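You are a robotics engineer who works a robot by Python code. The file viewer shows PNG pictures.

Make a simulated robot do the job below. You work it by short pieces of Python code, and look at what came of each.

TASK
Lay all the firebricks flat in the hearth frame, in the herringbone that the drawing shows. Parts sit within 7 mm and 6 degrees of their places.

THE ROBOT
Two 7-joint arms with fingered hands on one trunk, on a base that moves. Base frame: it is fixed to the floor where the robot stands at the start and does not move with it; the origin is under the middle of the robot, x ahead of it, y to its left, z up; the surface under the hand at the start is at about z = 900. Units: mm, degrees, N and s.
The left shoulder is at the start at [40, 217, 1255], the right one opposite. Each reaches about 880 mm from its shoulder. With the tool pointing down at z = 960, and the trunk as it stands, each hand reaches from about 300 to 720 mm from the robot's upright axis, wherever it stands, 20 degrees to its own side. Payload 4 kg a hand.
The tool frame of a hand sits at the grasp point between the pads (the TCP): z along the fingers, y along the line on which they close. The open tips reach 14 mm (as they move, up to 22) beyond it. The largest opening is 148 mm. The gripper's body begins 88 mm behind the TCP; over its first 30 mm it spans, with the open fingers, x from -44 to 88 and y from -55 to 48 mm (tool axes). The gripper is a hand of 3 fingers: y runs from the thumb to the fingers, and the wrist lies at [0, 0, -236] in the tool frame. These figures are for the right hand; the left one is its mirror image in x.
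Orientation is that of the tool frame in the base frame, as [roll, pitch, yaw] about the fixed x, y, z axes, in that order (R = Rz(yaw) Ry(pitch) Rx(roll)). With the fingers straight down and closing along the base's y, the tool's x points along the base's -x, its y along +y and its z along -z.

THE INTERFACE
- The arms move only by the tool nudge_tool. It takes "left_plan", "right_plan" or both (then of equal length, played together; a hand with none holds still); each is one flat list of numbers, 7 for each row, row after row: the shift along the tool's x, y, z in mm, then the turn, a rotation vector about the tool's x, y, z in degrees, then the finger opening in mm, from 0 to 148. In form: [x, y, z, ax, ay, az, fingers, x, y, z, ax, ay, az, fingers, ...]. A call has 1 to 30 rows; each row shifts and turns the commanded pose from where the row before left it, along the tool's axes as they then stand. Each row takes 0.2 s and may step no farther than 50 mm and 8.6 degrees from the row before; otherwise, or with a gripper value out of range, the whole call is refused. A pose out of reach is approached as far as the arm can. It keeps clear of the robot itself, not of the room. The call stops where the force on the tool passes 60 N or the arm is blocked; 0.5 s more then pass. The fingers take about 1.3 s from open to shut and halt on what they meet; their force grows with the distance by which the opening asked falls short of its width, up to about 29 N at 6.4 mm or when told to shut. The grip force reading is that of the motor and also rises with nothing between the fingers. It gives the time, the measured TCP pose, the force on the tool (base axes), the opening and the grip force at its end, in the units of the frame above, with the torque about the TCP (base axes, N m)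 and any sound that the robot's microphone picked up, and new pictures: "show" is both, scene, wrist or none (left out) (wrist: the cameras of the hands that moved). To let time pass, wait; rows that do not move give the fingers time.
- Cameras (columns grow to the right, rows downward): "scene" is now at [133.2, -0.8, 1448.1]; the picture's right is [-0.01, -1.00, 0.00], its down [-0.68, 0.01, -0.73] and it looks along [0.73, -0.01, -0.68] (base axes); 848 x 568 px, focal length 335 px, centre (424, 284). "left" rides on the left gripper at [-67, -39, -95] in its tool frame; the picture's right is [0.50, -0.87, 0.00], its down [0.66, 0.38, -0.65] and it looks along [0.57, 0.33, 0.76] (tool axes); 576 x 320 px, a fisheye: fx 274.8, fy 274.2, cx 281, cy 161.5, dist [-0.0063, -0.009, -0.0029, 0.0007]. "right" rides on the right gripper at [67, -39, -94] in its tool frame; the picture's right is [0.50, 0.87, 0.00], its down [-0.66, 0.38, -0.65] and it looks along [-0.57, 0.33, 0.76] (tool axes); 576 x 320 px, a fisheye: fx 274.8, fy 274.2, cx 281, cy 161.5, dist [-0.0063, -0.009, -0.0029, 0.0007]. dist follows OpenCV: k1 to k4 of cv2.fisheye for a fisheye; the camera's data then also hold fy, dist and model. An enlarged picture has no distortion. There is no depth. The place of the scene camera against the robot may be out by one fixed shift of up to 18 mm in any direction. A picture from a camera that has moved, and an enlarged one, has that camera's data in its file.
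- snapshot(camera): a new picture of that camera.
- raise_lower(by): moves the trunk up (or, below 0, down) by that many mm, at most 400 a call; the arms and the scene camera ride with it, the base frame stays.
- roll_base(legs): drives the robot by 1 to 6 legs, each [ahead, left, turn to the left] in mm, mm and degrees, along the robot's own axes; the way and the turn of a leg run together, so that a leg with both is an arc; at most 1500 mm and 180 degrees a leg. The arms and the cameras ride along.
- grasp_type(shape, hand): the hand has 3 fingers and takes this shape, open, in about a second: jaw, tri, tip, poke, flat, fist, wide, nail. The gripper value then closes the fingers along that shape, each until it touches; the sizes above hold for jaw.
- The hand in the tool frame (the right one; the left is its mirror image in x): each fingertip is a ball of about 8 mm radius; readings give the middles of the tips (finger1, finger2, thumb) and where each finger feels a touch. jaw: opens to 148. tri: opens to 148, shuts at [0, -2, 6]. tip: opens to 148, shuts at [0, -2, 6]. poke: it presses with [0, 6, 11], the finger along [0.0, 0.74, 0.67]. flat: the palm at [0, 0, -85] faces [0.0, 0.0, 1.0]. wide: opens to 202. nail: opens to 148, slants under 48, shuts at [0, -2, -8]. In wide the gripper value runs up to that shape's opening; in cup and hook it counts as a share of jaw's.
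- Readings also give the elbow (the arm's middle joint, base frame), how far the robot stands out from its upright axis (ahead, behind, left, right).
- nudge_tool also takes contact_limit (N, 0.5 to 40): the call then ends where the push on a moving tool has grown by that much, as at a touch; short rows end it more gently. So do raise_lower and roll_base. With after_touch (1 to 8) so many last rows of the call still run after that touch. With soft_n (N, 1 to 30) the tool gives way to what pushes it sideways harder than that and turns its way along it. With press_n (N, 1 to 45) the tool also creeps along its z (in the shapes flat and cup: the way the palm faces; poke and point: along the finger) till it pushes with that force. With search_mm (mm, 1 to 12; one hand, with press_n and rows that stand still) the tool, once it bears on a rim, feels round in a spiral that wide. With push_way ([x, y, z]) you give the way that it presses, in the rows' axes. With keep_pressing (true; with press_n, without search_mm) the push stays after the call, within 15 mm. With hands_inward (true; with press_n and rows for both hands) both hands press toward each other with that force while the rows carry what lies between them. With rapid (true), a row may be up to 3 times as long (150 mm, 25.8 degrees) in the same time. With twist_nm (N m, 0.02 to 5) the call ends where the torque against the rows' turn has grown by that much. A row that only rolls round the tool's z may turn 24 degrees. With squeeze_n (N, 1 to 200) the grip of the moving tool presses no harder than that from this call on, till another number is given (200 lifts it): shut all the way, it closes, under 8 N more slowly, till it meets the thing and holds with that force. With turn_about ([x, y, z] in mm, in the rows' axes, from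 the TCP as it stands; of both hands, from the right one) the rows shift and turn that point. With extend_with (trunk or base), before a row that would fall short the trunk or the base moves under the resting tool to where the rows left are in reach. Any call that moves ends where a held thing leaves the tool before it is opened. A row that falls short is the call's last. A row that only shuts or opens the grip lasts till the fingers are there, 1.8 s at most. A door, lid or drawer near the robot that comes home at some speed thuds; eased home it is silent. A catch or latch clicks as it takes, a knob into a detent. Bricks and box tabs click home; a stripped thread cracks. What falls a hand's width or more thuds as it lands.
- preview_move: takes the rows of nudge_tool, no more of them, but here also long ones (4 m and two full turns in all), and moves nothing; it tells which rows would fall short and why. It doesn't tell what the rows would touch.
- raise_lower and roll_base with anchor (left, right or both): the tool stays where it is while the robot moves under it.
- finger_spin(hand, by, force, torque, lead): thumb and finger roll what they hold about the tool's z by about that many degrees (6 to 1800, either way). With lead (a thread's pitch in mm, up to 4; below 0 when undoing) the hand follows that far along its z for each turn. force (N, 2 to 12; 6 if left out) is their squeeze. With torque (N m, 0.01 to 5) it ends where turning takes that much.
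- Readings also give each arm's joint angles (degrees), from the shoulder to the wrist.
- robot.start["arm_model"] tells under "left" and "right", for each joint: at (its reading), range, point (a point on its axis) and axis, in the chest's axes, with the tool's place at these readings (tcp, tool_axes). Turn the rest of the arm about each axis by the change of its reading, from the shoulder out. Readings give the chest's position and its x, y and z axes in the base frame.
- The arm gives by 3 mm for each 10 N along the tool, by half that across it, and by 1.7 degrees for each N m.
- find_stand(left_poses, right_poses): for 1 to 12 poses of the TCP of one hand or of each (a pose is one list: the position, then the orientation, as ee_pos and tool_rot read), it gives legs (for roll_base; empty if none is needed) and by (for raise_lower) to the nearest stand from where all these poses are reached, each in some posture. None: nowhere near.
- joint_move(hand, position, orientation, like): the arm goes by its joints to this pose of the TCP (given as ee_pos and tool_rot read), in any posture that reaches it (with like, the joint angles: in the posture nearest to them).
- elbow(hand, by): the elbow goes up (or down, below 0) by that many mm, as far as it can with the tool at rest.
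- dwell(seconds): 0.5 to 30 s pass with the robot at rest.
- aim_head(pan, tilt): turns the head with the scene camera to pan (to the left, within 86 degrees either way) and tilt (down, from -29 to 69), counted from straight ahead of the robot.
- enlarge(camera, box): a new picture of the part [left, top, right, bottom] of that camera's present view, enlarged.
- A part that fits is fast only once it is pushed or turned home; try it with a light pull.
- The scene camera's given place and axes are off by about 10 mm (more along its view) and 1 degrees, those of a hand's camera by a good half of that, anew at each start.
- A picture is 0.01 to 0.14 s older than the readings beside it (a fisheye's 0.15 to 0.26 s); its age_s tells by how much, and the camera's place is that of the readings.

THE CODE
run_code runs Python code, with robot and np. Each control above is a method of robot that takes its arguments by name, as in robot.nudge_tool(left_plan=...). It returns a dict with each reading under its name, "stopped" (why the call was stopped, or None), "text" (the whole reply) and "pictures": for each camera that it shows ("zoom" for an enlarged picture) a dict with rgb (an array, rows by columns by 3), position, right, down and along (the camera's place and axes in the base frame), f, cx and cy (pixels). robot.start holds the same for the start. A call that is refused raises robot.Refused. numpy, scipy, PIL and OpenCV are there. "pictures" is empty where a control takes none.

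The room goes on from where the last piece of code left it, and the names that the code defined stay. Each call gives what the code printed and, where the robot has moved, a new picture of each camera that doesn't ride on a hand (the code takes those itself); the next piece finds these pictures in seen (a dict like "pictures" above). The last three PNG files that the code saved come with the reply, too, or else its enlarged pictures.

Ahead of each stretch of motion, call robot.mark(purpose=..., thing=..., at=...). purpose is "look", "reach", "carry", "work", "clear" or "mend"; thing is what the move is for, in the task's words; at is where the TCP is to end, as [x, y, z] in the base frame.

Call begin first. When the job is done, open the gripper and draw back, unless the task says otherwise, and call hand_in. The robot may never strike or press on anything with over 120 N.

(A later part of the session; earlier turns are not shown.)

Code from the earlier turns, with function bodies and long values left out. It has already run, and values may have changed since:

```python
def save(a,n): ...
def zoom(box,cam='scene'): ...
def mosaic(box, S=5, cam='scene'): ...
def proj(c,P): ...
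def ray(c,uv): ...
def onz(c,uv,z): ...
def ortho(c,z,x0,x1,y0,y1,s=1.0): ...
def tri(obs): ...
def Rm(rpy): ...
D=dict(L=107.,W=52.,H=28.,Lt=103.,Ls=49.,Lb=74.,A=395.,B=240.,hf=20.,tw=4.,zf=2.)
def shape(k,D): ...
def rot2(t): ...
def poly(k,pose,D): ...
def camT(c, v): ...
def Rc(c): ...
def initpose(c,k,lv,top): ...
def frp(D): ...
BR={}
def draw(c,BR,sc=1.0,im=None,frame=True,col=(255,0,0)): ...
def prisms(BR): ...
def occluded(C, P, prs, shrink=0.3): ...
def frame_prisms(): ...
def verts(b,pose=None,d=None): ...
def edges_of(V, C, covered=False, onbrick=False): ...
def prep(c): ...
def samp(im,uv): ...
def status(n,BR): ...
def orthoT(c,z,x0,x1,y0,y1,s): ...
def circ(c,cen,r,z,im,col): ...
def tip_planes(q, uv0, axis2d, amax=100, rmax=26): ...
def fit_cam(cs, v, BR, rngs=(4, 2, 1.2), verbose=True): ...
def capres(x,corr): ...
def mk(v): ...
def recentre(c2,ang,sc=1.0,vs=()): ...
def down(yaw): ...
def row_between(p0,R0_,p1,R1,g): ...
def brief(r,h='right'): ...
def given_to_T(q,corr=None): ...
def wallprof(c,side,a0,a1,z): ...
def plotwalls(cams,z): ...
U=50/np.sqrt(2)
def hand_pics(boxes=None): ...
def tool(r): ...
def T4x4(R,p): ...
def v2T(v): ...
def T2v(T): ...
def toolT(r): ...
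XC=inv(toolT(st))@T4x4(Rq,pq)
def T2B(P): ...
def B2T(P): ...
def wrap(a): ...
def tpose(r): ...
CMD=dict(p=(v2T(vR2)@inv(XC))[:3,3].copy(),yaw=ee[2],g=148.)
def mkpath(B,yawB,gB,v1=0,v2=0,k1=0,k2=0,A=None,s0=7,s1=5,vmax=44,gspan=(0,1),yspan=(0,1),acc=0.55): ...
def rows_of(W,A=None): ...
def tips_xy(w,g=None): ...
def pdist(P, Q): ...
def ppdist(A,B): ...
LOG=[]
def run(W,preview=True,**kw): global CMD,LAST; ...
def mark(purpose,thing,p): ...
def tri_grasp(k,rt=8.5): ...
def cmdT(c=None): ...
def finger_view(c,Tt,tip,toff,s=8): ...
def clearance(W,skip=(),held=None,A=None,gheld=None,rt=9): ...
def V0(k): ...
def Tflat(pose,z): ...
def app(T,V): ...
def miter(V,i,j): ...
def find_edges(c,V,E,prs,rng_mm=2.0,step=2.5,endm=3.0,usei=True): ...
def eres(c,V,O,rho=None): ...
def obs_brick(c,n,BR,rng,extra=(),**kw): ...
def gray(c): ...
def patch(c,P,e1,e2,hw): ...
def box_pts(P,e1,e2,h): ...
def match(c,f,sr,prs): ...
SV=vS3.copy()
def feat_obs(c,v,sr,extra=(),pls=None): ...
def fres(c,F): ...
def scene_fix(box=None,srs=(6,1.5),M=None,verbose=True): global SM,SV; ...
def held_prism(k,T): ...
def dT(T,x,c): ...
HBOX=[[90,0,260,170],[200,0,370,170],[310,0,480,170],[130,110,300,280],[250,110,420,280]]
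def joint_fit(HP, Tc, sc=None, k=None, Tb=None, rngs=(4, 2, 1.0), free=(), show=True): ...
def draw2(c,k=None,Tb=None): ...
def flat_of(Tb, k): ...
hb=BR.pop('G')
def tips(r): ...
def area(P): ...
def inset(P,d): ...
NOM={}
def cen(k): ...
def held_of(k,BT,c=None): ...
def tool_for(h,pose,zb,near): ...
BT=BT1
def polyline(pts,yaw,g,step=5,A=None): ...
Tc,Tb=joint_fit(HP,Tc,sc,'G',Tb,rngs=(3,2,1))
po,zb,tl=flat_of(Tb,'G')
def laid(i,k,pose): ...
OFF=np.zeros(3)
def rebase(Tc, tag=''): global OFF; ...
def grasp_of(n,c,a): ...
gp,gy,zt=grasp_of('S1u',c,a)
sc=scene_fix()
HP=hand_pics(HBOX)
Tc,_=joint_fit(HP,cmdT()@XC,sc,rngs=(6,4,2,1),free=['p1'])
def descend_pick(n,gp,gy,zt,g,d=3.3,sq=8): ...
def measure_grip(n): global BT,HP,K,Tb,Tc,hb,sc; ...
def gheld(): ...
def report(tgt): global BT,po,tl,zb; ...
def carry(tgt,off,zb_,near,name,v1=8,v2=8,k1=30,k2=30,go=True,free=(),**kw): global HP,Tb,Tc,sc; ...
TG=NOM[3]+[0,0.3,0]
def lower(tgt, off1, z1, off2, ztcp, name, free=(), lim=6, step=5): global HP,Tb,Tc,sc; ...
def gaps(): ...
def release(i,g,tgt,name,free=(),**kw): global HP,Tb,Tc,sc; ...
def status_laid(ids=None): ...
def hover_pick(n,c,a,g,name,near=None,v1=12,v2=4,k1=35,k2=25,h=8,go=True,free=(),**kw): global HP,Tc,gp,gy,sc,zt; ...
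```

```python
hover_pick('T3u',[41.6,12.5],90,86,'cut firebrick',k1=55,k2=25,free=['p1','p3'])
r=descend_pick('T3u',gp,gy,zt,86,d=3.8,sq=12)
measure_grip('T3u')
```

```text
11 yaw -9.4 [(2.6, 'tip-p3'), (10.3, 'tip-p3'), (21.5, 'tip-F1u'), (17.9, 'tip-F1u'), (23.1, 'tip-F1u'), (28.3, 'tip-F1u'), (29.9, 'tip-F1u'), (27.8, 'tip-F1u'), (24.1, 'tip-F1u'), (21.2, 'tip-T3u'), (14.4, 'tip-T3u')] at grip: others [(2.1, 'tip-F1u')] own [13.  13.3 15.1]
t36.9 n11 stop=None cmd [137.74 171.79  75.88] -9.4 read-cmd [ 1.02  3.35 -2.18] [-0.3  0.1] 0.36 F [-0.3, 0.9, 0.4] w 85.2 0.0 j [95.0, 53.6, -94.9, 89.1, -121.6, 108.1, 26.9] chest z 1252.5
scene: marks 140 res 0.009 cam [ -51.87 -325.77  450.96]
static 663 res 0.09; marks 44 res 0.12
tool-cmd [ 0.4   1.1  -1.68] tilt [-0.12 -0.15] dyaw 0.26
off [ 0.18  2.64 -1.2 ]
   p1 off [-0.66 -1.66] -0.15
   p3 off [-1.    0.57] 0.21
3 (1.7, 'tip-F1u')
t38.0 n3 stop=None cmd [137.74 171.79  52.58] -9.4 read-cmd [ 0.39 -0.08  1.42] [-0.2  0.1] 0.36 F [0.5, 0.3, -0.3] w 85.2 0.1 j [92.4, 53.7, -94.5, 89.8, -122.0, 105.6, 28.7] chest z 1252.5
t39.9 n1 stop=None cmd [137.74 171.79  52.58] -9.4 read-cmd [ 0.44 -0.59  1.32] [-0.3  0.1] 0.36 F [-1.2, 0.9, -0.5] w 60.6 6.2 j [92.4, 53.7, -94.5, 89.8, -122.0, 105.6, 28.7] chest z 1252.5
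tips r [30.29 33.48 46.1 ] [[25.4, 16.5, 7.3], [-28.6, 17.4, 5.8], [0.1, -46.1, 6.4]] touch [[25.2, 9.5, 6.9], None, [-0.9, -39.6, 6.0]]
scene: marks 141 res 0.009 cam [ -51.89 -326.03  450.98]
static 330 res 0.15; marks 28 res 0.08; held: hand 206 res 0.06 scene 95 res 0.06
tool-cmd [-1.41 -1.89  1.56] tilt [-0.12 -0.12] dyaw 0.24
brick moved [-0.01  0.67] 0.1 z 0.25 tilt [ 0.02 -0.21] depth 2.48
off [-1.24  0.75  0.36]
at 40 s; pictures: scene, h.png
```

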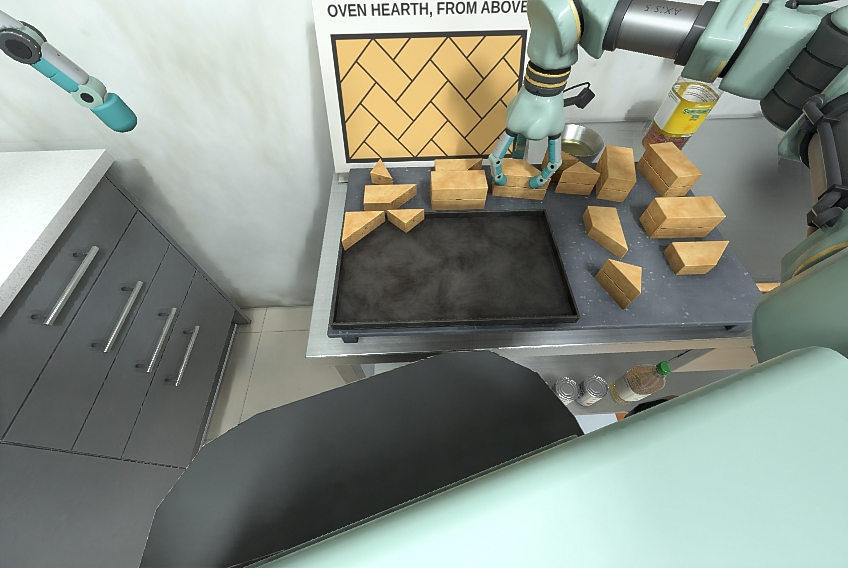

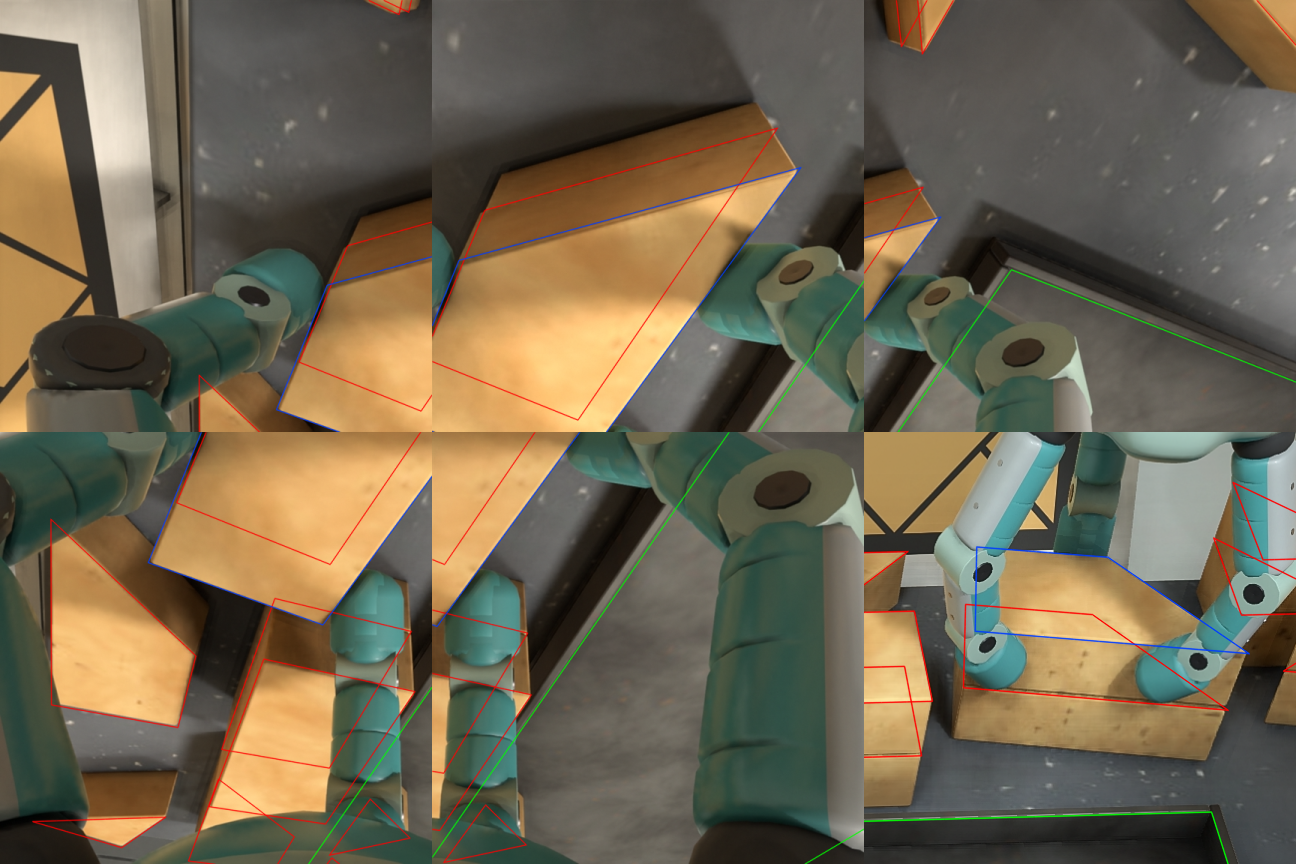

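```python
s=robot.snapshot(camera='right');print([k for k in s if k!='pictures']);print(s['text'][:300])
r=robot.dwell(seconds=0.5);LAST=r;tips(r);print(r['right_gripper_force'],r['right_gripper_width'],r['right_force'])
```

```text
['stopped', 'text', 'taken']
taken
tips r [21.59 21.94 44.9 ] [[16.0, 14.5, 3.8], [-17.3, 13.5, 3.1], [-0.5, -44.9, 6.6]] touch [[15.5, 8.9, 4.2], [-17.9, 7.7, 2.8], [0.1, -39.9, 5.8]]
11.8 56.8 [-0.4, 0.0, 0.1]
at 40 s; pictures: scene
```

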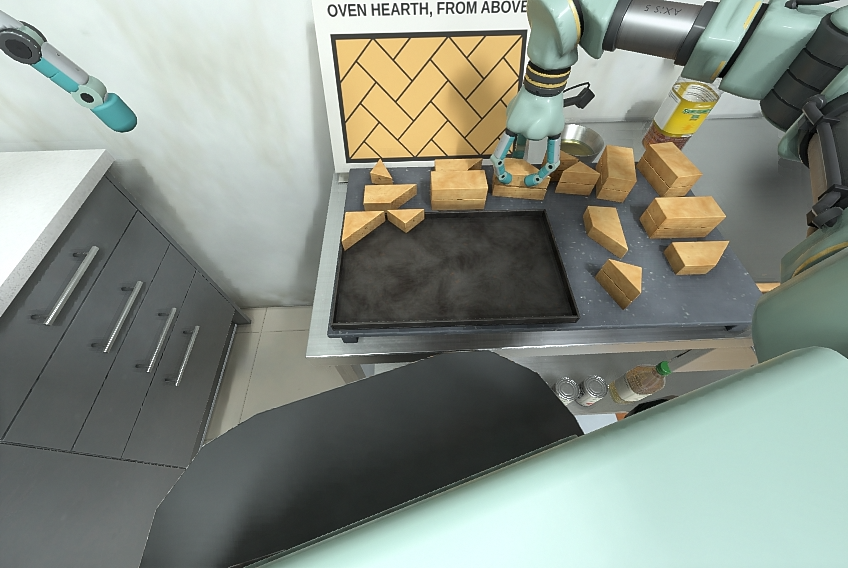

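```python
print(r['text'])
BR['T3u']=hb;measure_grip('T3u')
q=zoom([470,130,580,204]);save(draw2(camT(q,SV),K,Tb),'o.png')
```

```text
time_s: 40.4
left_ee_pos: [534.5, 497.5, 1269.8]
left_tool_rot: [-179.9, -0.1, -179.8]
left_force: [-0.2, 0.7, 0.3]
left_mean force: [-0.32, -0.2, 0.01]
left_torque: [0.0, 0.03, 0.0]
left_gripper_width: 148.1
left_gripper_force: 0.1
left_shape: jaw
left_fingertips: [[-70.9, 41.3, 6.3], [71.1, 41.4, 5.9], [0.0, -81.7, 5.9]]
left_joint angles: [127.3, 40.7, -93.1, 105.1, -103.0, 128.6, -68.7]
left_elbow: [400.5, 736.0, 1429.6]
right_ee_pos: [654.3, -50.8, 1009.2]
right_tool_rot: [179.8, 0.1, -115.9]
right_force: [-0.4, 0.0, 0.1]
right_mean force: [-0.37, 0.02, 0.12]
right_torque: [-0.02, -0.04, 0.0]
right_gripper_width: 56.8
right_gripper_force: 11.8
right_shape: jaw
right_fingertips: [[16.0, 14.5, 3.8], [-17.3, 13.5, 3.1], [-0.5, -44.9, 6.6]]
right_touch: [[15.5, 8.9, 4.2], [-17.9, 7.7, 2.8], [0.1, -39.9, 5.8]]
right_joint angles: [92.3, 53.7, -94.5, 89.9, -122.0, 105.6, 28.8]
right_elbow: [408.4, -191.6, 1262.1]
trunk travel left (down, up): [-425.0, 81.0]
robot x, y, heading: [123.2, 304.4, 0.2]
stands out: [602.0, 276.0, 497.0, 563.0]
chest position: [131.4, 302.2, 1252.5]
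chest axes: [[1.0, 0.004, -0.0045], [-0.004, 1.0, 0.0006], [0.0045, -0.0006, 1.0]]
head pan, tilt: [-20.0, 57.0]
scene: marks 141 res 0.01 cam [ -51.87 -325.61  450.92]
static 306 res 0.15; marks 27 res 0.08; held: hand 219 res 0.08 scene 131 res 0.16
tool-cmd [ 0.1   0.27 -0.09] tilt [-0.13  0.02] dyaw 0.27
brick moved [-1.76  1.98] -0.78 z 1.12 tilt [-0.86  1.71] depth 3.45
off [-1.13  1.02  0.27]
at 40 s; pictures: h.png, o.png
```

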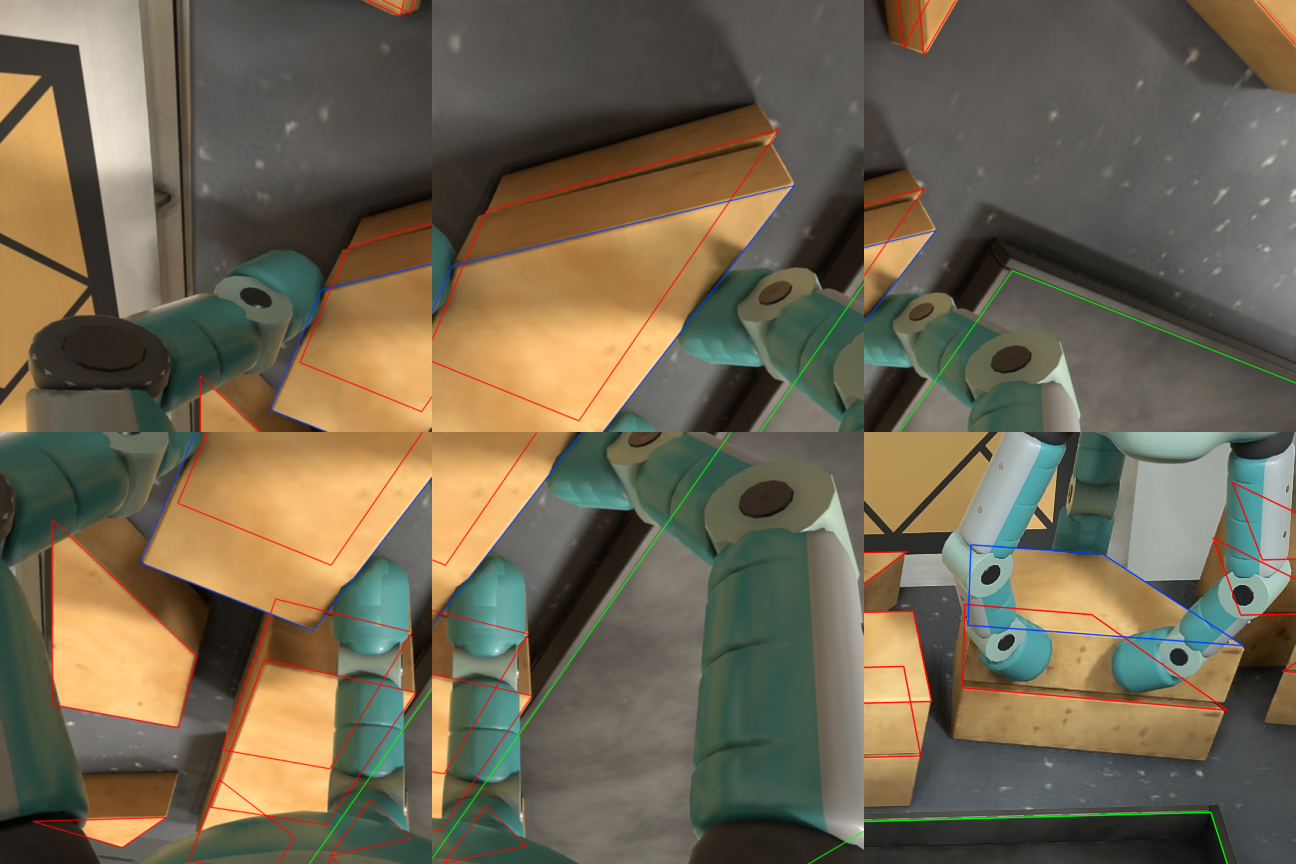

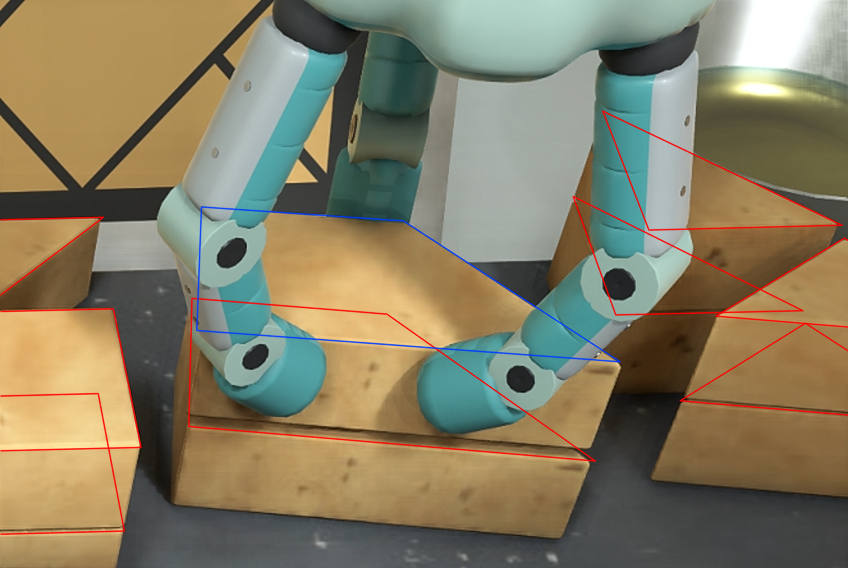

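```python
mark('carry','cut firebrick',[-10,80,60])
r=run(mkpath(CMD['p']+[0,0,12],CMD['yaw'],0,s0=6,s1=8));tips(r)
sc=scene_fix();HP=hand_pics(HBOX)
Tc,Tb=joint_fit(HP,cmdT()@XC,sc,K,cmdT()@BT,rngs=(3,2,1));report(hb['pose']);rebase(Tc,'lift')
```

```text
t41.5 n2 stop=None cmd [136.43 170.18  66.05] -9.4 read-cmd [ 0.52  3.69 -1.55] [-0.3  0.1] 0.36 F [0.7, 0.0, -2.8] w 56.8 12.3 j [93.8, 53.7, -94.7, 89.8, -121.8, 107.0, 28.0] chest z 1252.5
tips r [20.79 22.61 46.9 ] [[16.9, 12.1, 3.6], [-19.1, 12.1, 3.9], [-0.3, -46.9, 6.1]] touch [[16.6, 7.5, 3.4], [-18.8, 7.5, 4.1], [-0.3, -41.6, 6.0]]
scene: marks 141 res 0.01 cam [ -51.94 -325.6   450.91]
static 348 res 0.15; marks 31 res 0.14; held: hand 209 res 0.06 scene 137 res 0.17
tool-cmd [-0.5  -0.02 -1.31] tilt [-0.15 -0.05] dyaw 0.32
brick-target [-1.05  3.36] 0.04 bottom 36.57 tilt [-0.39  1.58] slip [ 0.95 -1.57  0.39] tcp z 64.73
off [-1.64  1.   -1.05]
at 41 s; pictures: scene, h.png
```

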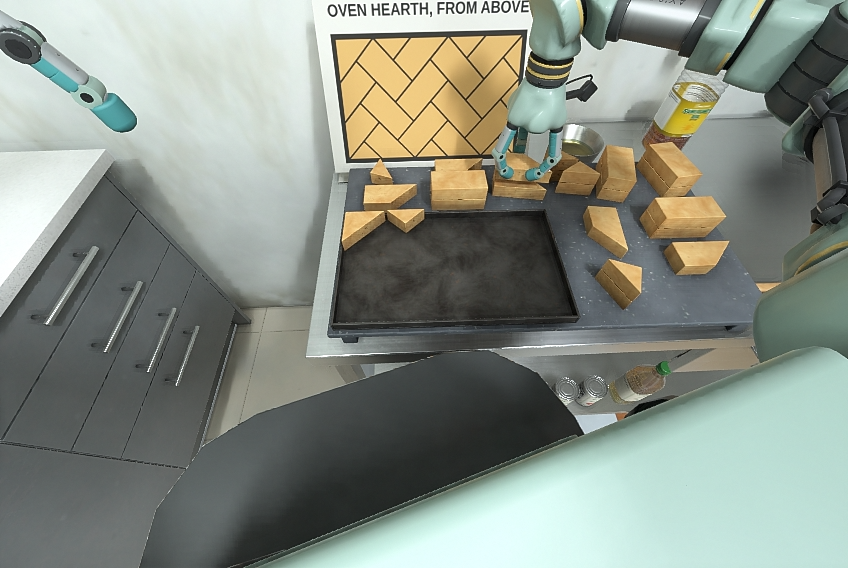

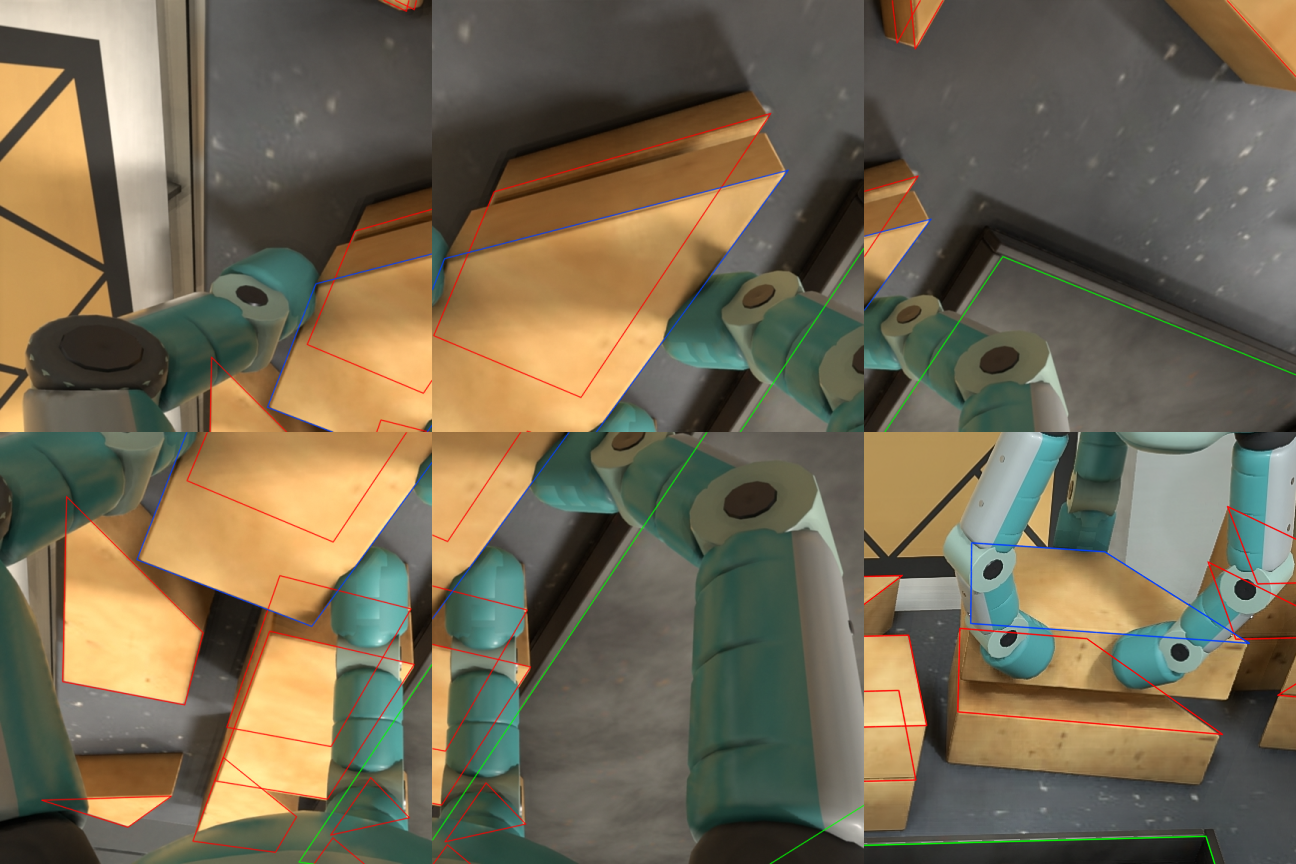

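```python
TG=NOM[4]+[-0.3,0.3,0]
carry(TG,[1.5,-3],33,45,'cut firebrick',v1=4,k1=55,k2=50,s0=9,go=False)
carry(TG,[1.5,-3],33,45,'cut firebrick',v1=4,k1=55,k2=50,s0=9,free=['p3']);gaps()
```

```text
11 yaw 45.3 [(15.5, 'brick-T3l'), (14.2, 'brick-F1u'), (17.0, 'brick-F1u'), (25.4, 'brick-F1u'), (28.9, 'brick-F1u'), (28.8, 'brick-F1u'), (24.9, 'brick-F1u'), (21.2, 'brick-F1u'), (21.8, 'brick-F1u'), (12.9, 'brick-p3'), (6.5, 'brick-p3')]
11 yaw 45.3 [(15.5, 'brick-T3l'), (14.2, 'brick-F1u'), (17.0, 'brick-F1u'), (25.4, 'brick-F1u'), (28.9, 'brick-F1u'), (28.8, 'brick-F1u'), (24.9, 'brick-F1u'), (21.2, 'brick-F1u'), (21.8, 'brick-F1u'), (12.9, 'brick-p3'), (6.5, 'brick-p3')]
t44.2 n11 stop=None cmd [-10.    68.41  61.15] 45.3 read-cmd [1.94 1.72 0.95] [-0.2  0.3] 0.22 F [-0.2, 0.5, -2.5] w 57.1 11.8 j [94.6, 40.6, -95.9, 109.0, -120.3, 104.1, 7.1] chest z 1250.2
tips r [20.79 23.2  46.9 ] [[16.9, 12.1, 3.6], [-19.8, 12.1, 4.3], [-0.3, -46.9, 6.1]] touch [[16.9, 6.9, 3.6], [-19.6, 5.7, 3.5], [-0.4, -41.5, 6.6]]
scene: marks 123 res 0.011 cam [ -52.52 -325.57  450.92]
static 181 res 0.10; marks 27 res 0.08; held: hand 225 res 0.07 scene 140 res 0.12
tool-cmd [0.67 0.32 1.87] tilt [-0.16 -0.47] dyaw 0.12
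brick-target [ 1.43 -2.94] -0.29 bottom 34.33 tilt [-1.6   1.04] slip [-0.53 -0.42  0.52] tcp z 63.02
off [-0.96  1.33  0.82]
gaps {'p3': 5.21, 'B': 3.33}
at 44 s; pictures: scene, h.png
```

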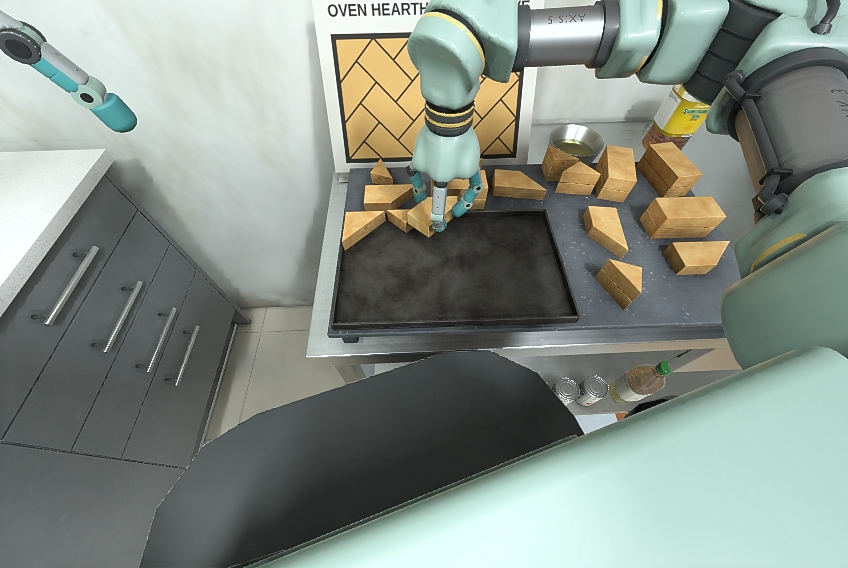

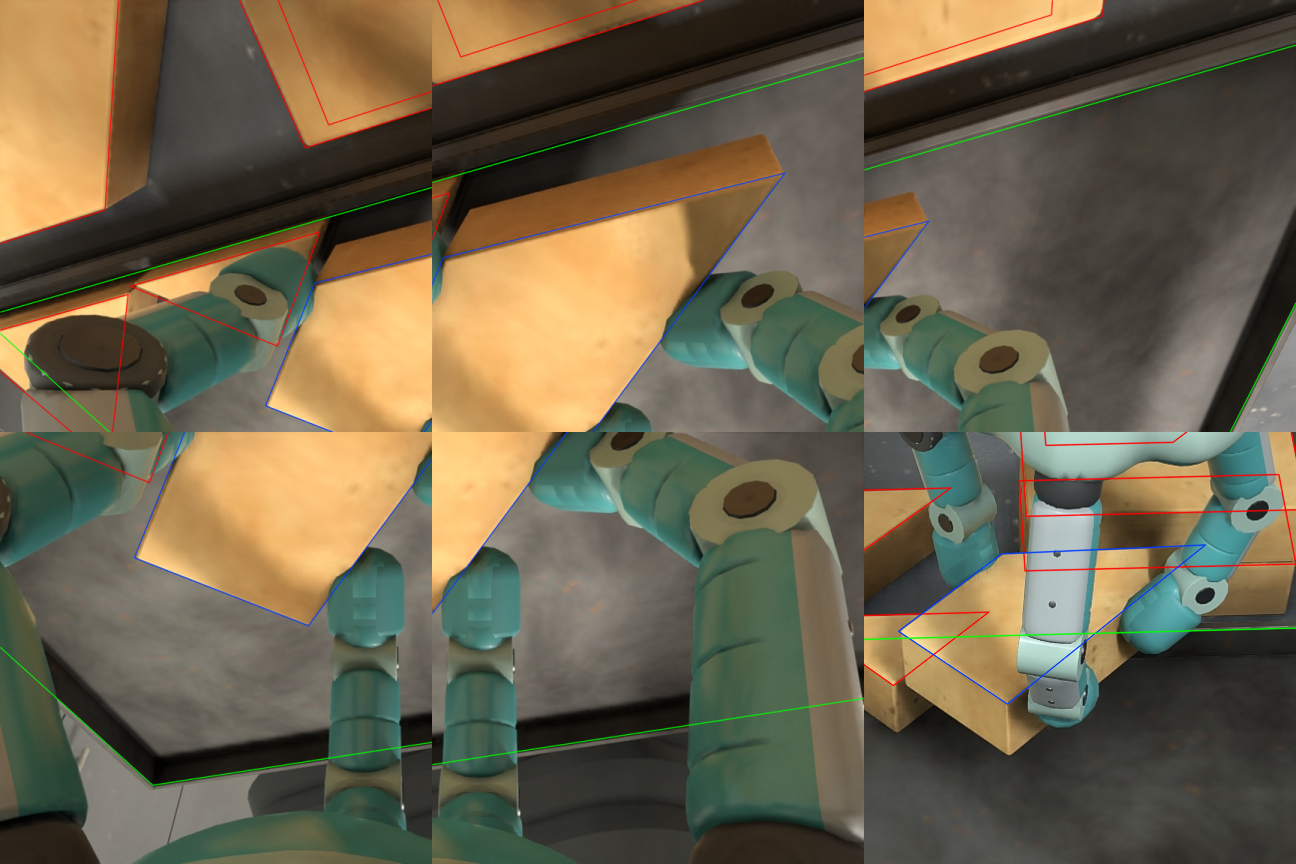

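```python
lower(TG,[0.8,-1.8],25,[0,-0.8],44.0,'cut firebrick',free=['p3'],lim=2.5,step=4);status_laid()
```

```text
t46.2 n6 stop=stopped in row 6 (right hand): the force on the tool changed by as much as was asked; the commanded pose now lies on the row's line, as far along as the tool got cmd [-9.33 68.74 63.02] 45.3 read-cmd [ -1.     2.69 -18.92] [-0.3  0.2] 0.62 F [-0.3, -0.1, -1.2] w 56.6 12.2 j [92.7, 40.3, -96.4, 108.3, -121.3, 102.4, 7.2] chest z 1250.2
time_s: 46.2
left_ee_pos: [533.1, 498.1, 1269.2]
left_tool_rot: [-179.9, -0.1, -179.7]
left_force: [-0.1, -1.0, 0.2]
left_torque: [0.0, 0.0, -0.01]
left_gripper_width: 148.1
left_gripper_force: 0.0
left_shape: jaw
left_fingertips: [[-70.9, 41.3, 6.3], [71.1, 41.4, 5.9], [0.0, -81.7, 5.9]]
left_joint angles: [127.3, 40.7, -93.2, 105.1, -103.0, 128.6, -68.7]
left_elbow: [400.5, 736.0, 1429.6]
right_ee_pos: [600.3, 120.5, 999.6]
right_tool_rot: [179.7, 0.2, -61.0]
right_force: [-0.3, -0.1, -1.2]
right_torque: [-0.01, -0.01, 0.0]
right_gripper_width: 56.6
right_gripper_force: 12.2
right_shape: jaw
right_fingertips: [[16.9, 12.1, 3.6], [-19.8, 12.1, 4.3], [-0.3, -46.9, 6.1]]
right_touch: [[17.6, 6.7, 4.3], [-19.0, 5.8, 4.0], [0.5, -42.9, 5.9]]
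right_joint angles: [92.7, 40.3, -96.4, 108.3, -121.3, 102.4, 7.2]
right_elbow: [463.5, -124.5, 1262.2]
right joints allow a turn about the tool's z of: [190.0, -180.0]
trunk travel left (down, up): [-422.0, 83.0]
robot x, y, heading: [123.2, 304.4, 0.2]
stands out: [570.0, 276.0, 498.0, 496.0]
chest position: [130.6, 302.9, 1250.2]
chest axes: [[1.0, 0.004, -0.0046], [-0.004, 1.0, 0.0], [0.0046, 0.0, 1.0]]
head pan, tilt: [-20.0, 57.0]
stopped in row 6 (right hand): the force on the tool changed by as much as was asked; the commanded pose now lies on the row's line, as far along as the tool got
tips r [20.79 23.2  46.9 ] [[16.9, 12.1, 3.6], [-19.8, 12.1, 4.3], [-0.3, -46.9, 6.1]] touch [[17.6, 6.7, 4.3], [-19.0, 5.8, 4.0], [0.5, -42.9, 5.9]]
scene: marks 123 res 0.01 cam [ -52.75 -325.88  450.93]
static 161 res 0.10; marks 26 res 0.07; held: hand 212 res 0.08 scene 149 res 0.13
tool-cmd [0.88 0.53 0.42] tilt [-0.3 -0.4] dyaw 0.27
brick-target [ 0.24 -0.71] 0.27 bottom 17.23 tilt [-1.39  0.81] slip [ 0.54 -0.12 -0.44] tcp z 45.44
off [-0.08  1.86  1.24]
gaps {'p3': 3.06, 'B': 0.89}
   p1 off [-0.66 -1.66] -0.15
   p3 off [-1.17  0.79] 0.0
at 46 s; pictures: scene, h.png
```

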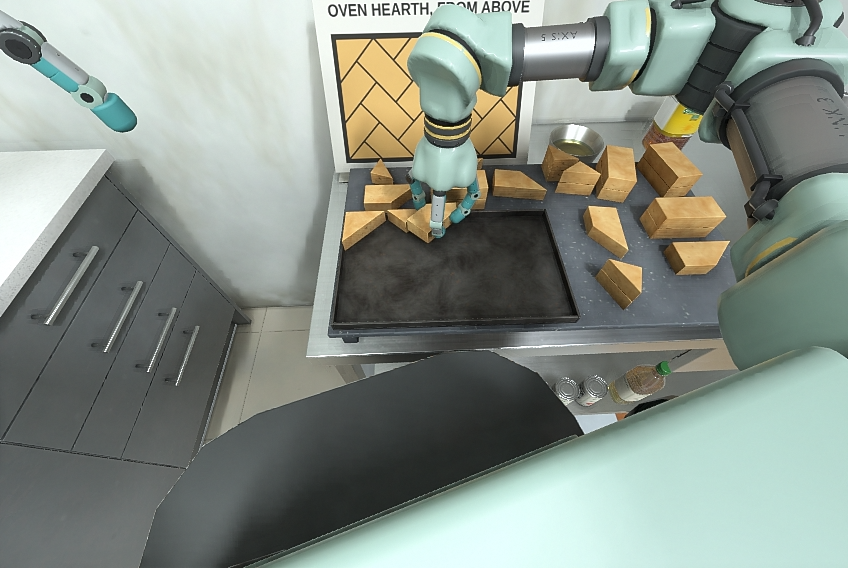

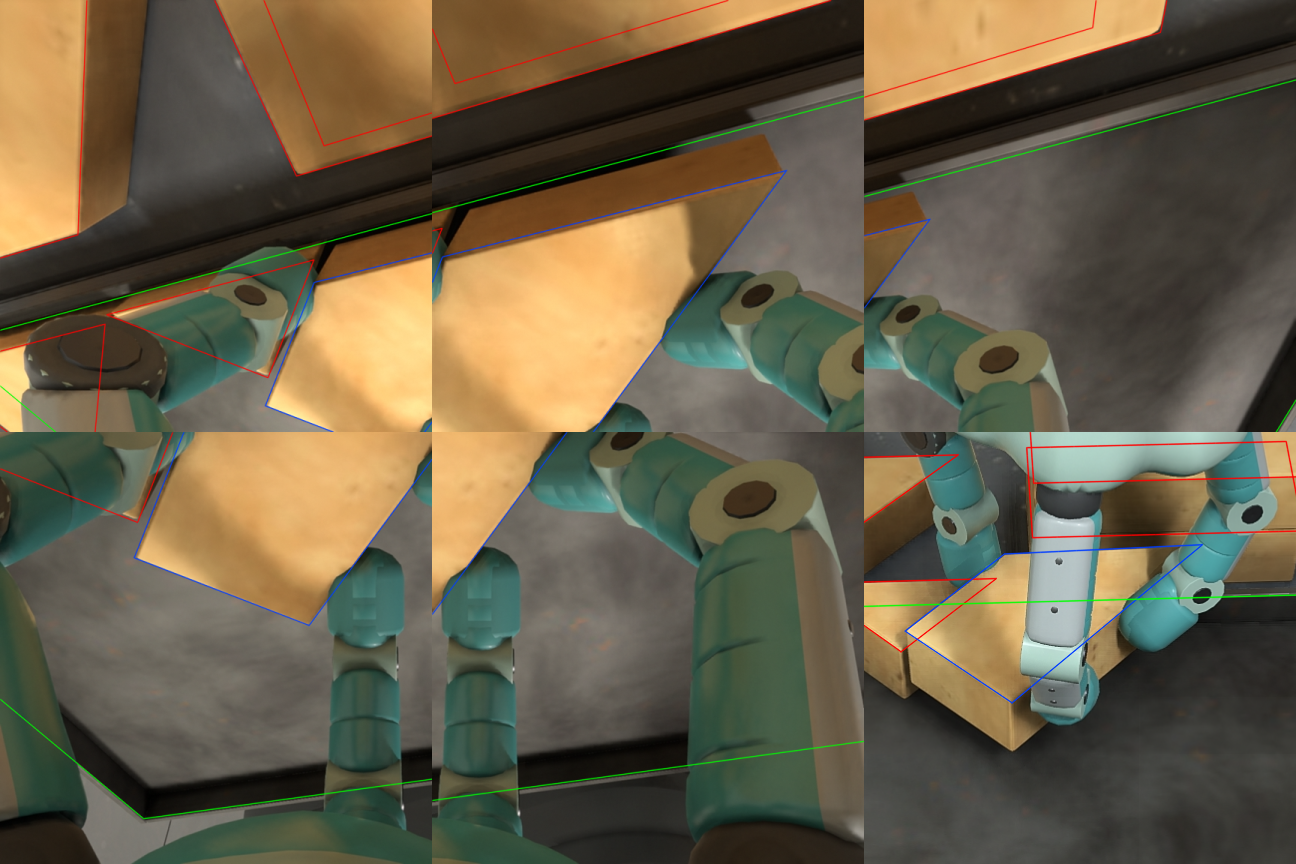

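```python
release(4,88,TG,'cut firebrick',free=['p3'])
```

```text
t48.2 n1 stop=None cmd [-10.72  70.57  45.44] 45.6 read-cmd [0.27 1.24 0.46] [-0.4  0.2] 0.33 F [0.4, 0.3, -0.1] w 88.0 0.1 j [92.8, 40.3, -96.4, 108.2, -121.2, 102.5, 7.1] chest z 1250.2
tips r [50.6  51.85 53.  ] [[43.7, 25.5, 5.9], [-44.8, 26.1, 6.0], [0.4, -53.0, 5.6]] touch None
scene: marks 121 res 0.011 cam [ -52.7  -325.93  450.96]
static 157 res 0.08; marks 31 res 0.11; held: hand 218 res 0.05 scene 217 res 0.12
tool-cmd [-0.16  0.05  0.62] tilt [-0.3 -0.5] dyaw 0.21
fell 13.5 shift [ 0.67 -2.55] 0.39 z 3.76 tilt [ 0.08 -0.24]
off [-0.24  1.91  1.86]
   p3 off [-1.22  0.64] -0.17
   p4 off [ 0.62 -2.96] 0.66
at 48 s; pictures: scene, h.png
```

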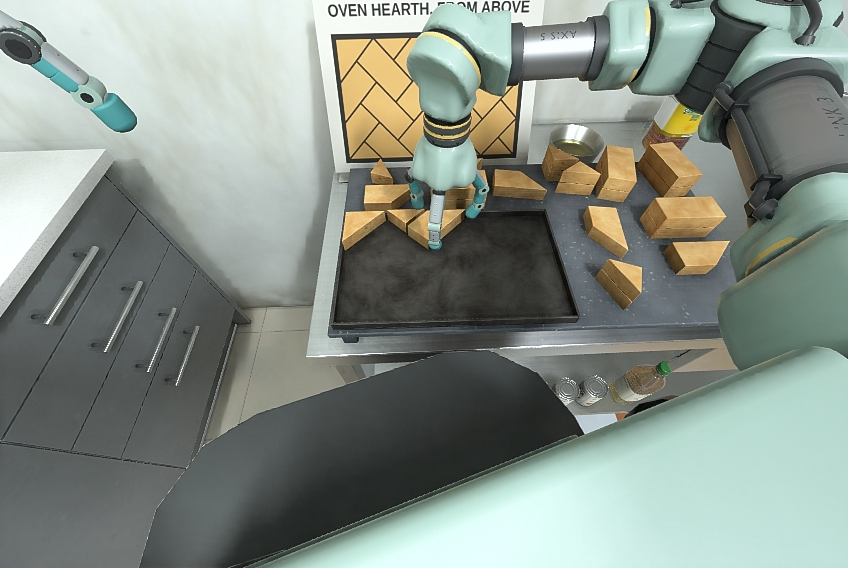

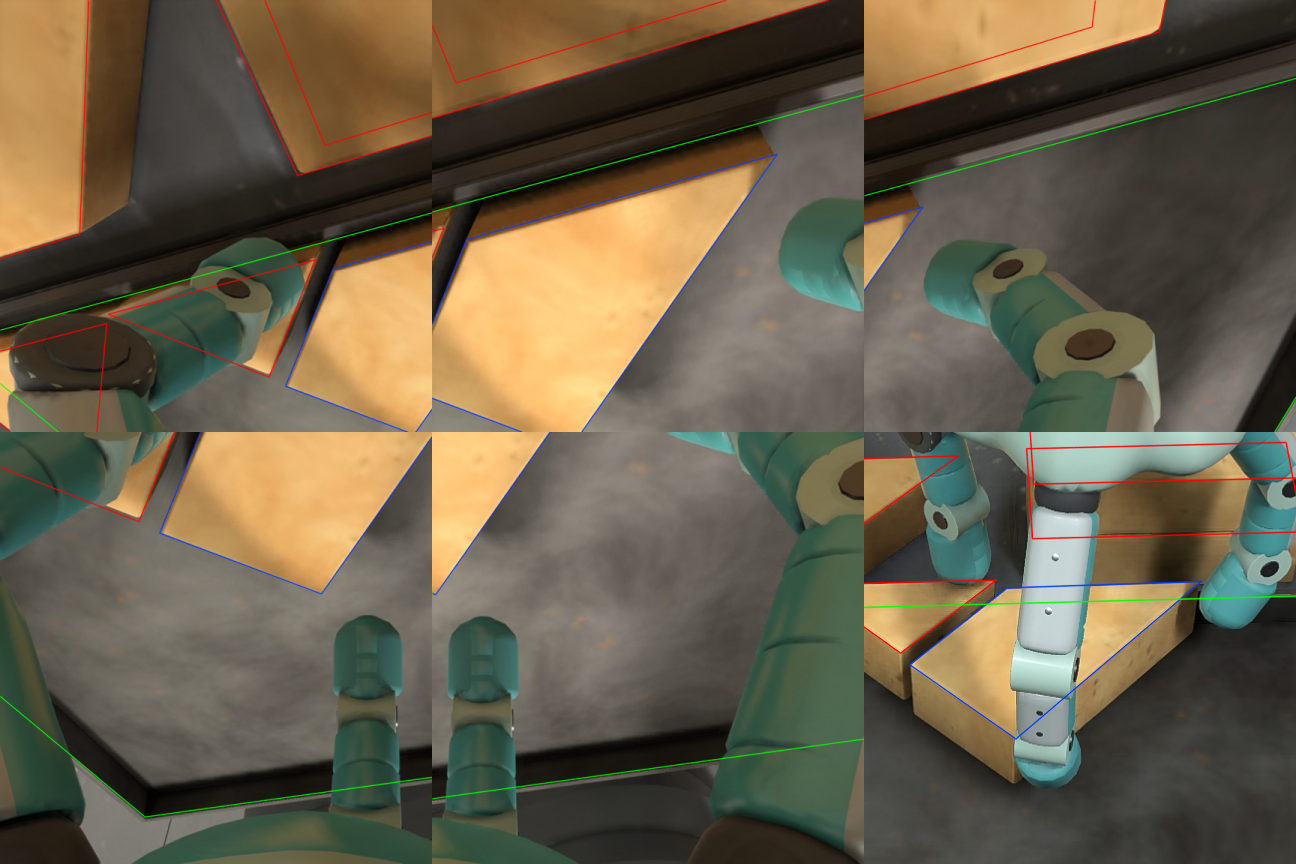

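```python
OFFM=np.array([-0.5,0.7,0.4])
def unbias(m=None):
    global OFF
    m=OFFM if m is None else np.array(m);CMD['p']=CMD['p']-OFF+m;OFF=m.copy()
def pick(n,c,a,g,name,near=None,v1=12,v2=20,k1=35,k2=20,d=3.3,sq=10,go=True,**kw):
    # c: hand centre in brick axes; a: thumb direction in brick axes
    global gp,gy,zt
    unbias();gp,gy,zt=grasp_of(n,np.array(c,float),a);near=gy if near is None else near;gy=near+wrap(gy-near)
    W=mkpath(np.r_[gp,zt+6-d],gy,g,v1=v1,v2=v2,k1=k1,k2=k2,**{**dict(gspan=(0.15,0.8),yspan=(0.05,0.9),s1=3,acc=0.45),**kw})
    cl=clearance(W);print(len(W),'yaw',round(gy,1),cl,'at grip: others',clearance(W[-1:],skip=[n],A=W[-1]),'own',np.round(pdist(tips_xy(W[-1]),poly(BR[n]['k'],BR[n]['pose'],D)),1))
    if not go: return
    mark('reach',name,W[-1]['p']);r=run(W)
    if r['stopped'] is not None or abs(r['right_force'][2])>3 or r.get('right_touch'): tips(r);raise RuntimeError('touch')
    r=run([dict(CMD,g=0.)],squeeze_n=sq);tips(r)
    measure_grip(n)
FE_=49.2-29.6
pick('F1u',[FE_,0],120,72,'full firebrick',k1=45,k2=25,go=False)
```

```text
9 yaw 29.9 [(3.6, 'tip-p3'), (15.5, 'tip-p3'), (19.9, 'tip-F1u'), (21.1, 'tip-F1u'), (24.6, 'tip-F1u'), (19.0, 'tip-F1u'), (10.2, 'tip-F1u'), (5.1, 'tip-F1u'), (4.9, 'tip-F1u')] at grip: others [(13.5, 'tip-p4')] own [14.4 13.9 13.9]
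at 48 s; pictures: none, as the robot has not moved
```

```python
pick('F1u',[FE_,0],120,72,'full firebrick',k1=50,k2=14,v2=28)
```

```text
10 yaw 29.9 [(3.3, 'tip-p3'), (13.9, 'tip-p3'), (22.0, 'tip-F1u'), (21.4, 'tip-F1u'), (26.3, 'tip-F1u'), (24.7, 'tip-F1u'), (19.6, 'tip-F1u'), (8.8, 'tip-F1u'), (5.0, 'tip-F1u'), (4.9, 'tip-F1u')] at grip: others [(13.5, 'tip-p4')] own [14.4 13.9 13.9]
t50.7 n10 stop=None cmd [ 44.55 154.78  53.08] 29.9 read-cmd [1.36 3.97 0.42] [-0.1  0.1] 0.39 F [0.3, 0.7, -0.8] w 71.8 0.1 j [93.9, 43.8, -97.2, 91.2, -119.4, 102.9, 1.9] chest z 1250.2
t52.9 n1 stop=None cmd [ 44.55 154.78  53.08] 29.9 read-cmd [ 1.89  3.6  -0.88] [-0.1  0.1] 0.39 F [-0.3, -1.2, -0.8] w 54.3 10.4 j [93.9, 43.7, -97.2, 91.3, -119.4, 102.8, 2.1] chest z 1250.2
tips r [33.09 34.28 33.91] [[28.8, 16.3, 5.2], [-29.3, 17.8, 4.7], [-1.0, -33.9, 5.0]] touch [[24.0, 14.3, 4.6], [-27.5, 13.7, 5.1], [-2.7, -28.6, 4.3]]
scene: marks 128 res 0.01 cam [ -52.27 -325.47  450.94]
static 498 res 0.15; marks 17 res 0.07; held: hand 155 res 0.12 scene 132 res 0.06
tool-cmd [ 1.81  1.   -0.57] tilt [-0.4  -0.13] dyaw 0.23
brick moved [-0.89 -0.32] 0.26 z 0.23 tilt [-0.03 -0.24] depth 4.11
off [ 1.31  1.7  -0.17]
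at 53 s; pictures: scene, h.png
```

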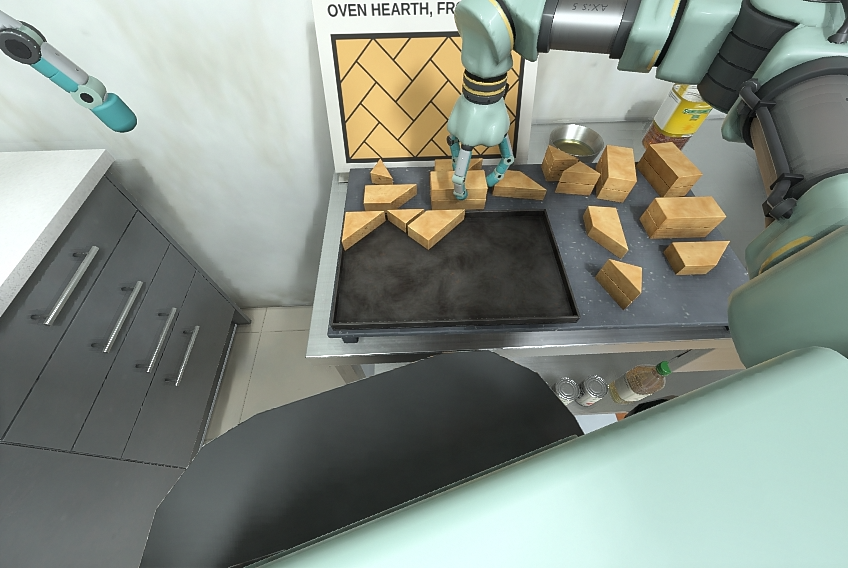

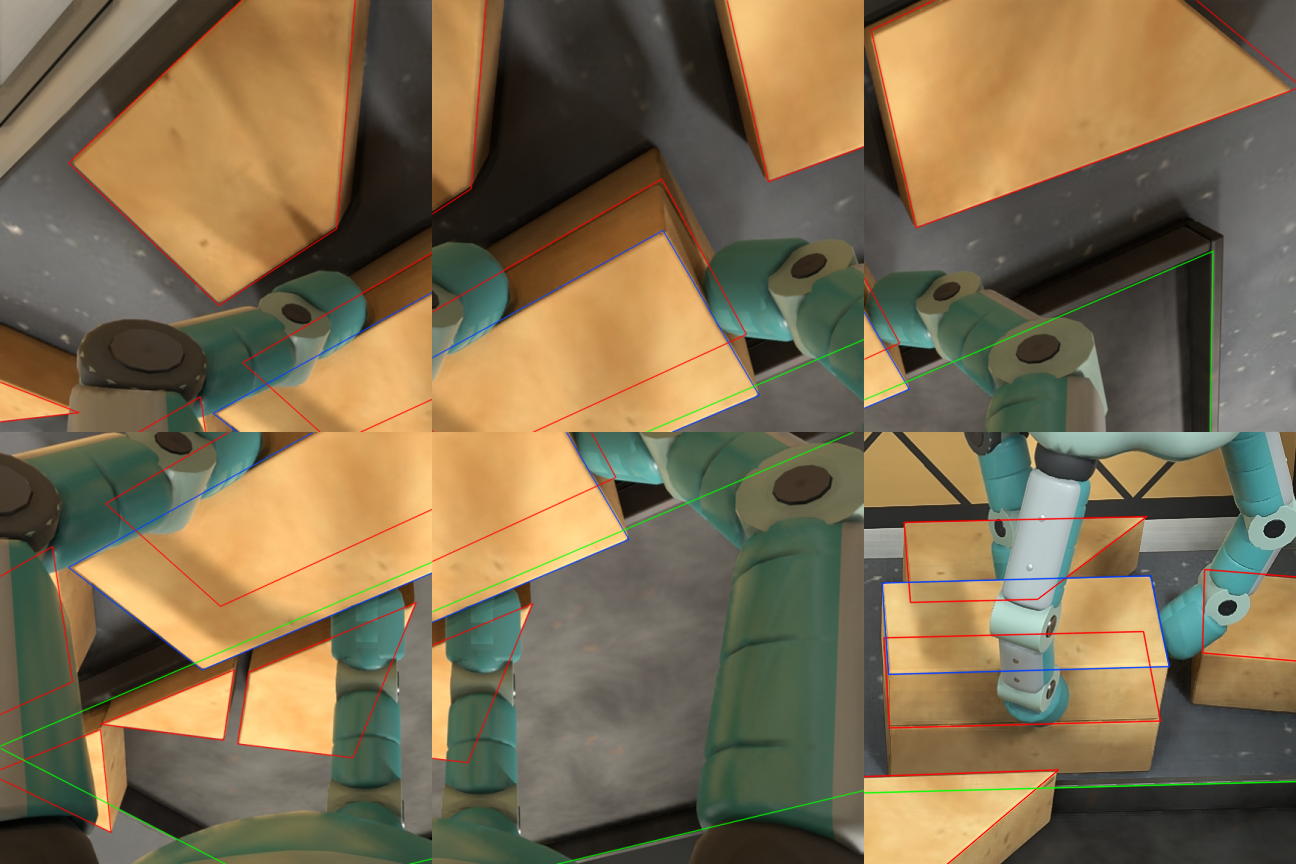

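```python
NE=np.array([1,1])/np.sqrt(2);NW=np.array([-1,1])/np.sqrt(2)
def tg(i,ne,nw,flip=False):
    t=NOM[i]+np.r_[ne*NE+nw*NW,0]
    if flip: t=t+[0,0,np.pi]
    return t
TG=tg(2,1.8,1.2,True);o1=-4*NE-2.4*NW
carry(TG,o1,33.5,-15,'full firebrick',v1=8,k1=22,k2=40,free=['p1','p3','p4','T3l']);gaps();status_laid()
```

```text
10 yaw -15.0 [(3.5, 'brick-F1l'), (13.8, 'brick-F1l'), (21.4, 'brick-p4'), (25.6, 'brick-p3'), (29.9, 'brick-p3'), (32.2, 'brick-p3'), (31.0, 'brick-p1'), (24.2, 'brick-p3'), (12.5, 'brick-p1'), (4.6, 'brick-p1')]
t56.5 n10 stop=None cmd [-72.56  35.77  60.74] -15.0 read-cmd [-1.36  0.35  2.66] [-0.2  0. ] 0.33 F [-0.2, -1.6, -1.8] w 53.9 9.6 j [88.5, 31.1, -87.1, 109.4, -127.5, 113.0, 73.0] chest z 1250.2
tips r [32.09 35.18 33.  ] [[27.7, 16.2, 5.0], [-30.8, 17.0, 5.8], [-0.2, -33.0, 6.7]] touch [[23.0, 13.2, 5.7], [-28.1, 12.7, 5.8], [-2.9, -30.7, 5.8]]
scene: marks 112 res 0.01 cam [ -53.25 -325.62  450.95]
static 249 res 0.05; marks 9 res 0.08; held: hand 169 res 0.04 scene 143 res 0.11
tool-cmd [-1.89 -0.81  3.48] tilt [ 0.13 -0.09] dyaw 0.2
brick-target [-3.36 -4.53] -0.5 bottom 35.93 tilt [-0.78  1.5 ] slip [-0.54 -0.78  0.99] tcp z 64.22
off [-0.58  0.88  3.31]
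gaps {'p1': 0.24, 'p3': 4.61, 'p4': 3.27, 'B': 3.37}
   p1 off [-0.69 -1.69] -0.09
   p3 off [-0.97  0.72] 0.06
   p4 off [ 0.52 -3.2 ] 0.37
at 57 s; pictures: scene, h.png
```

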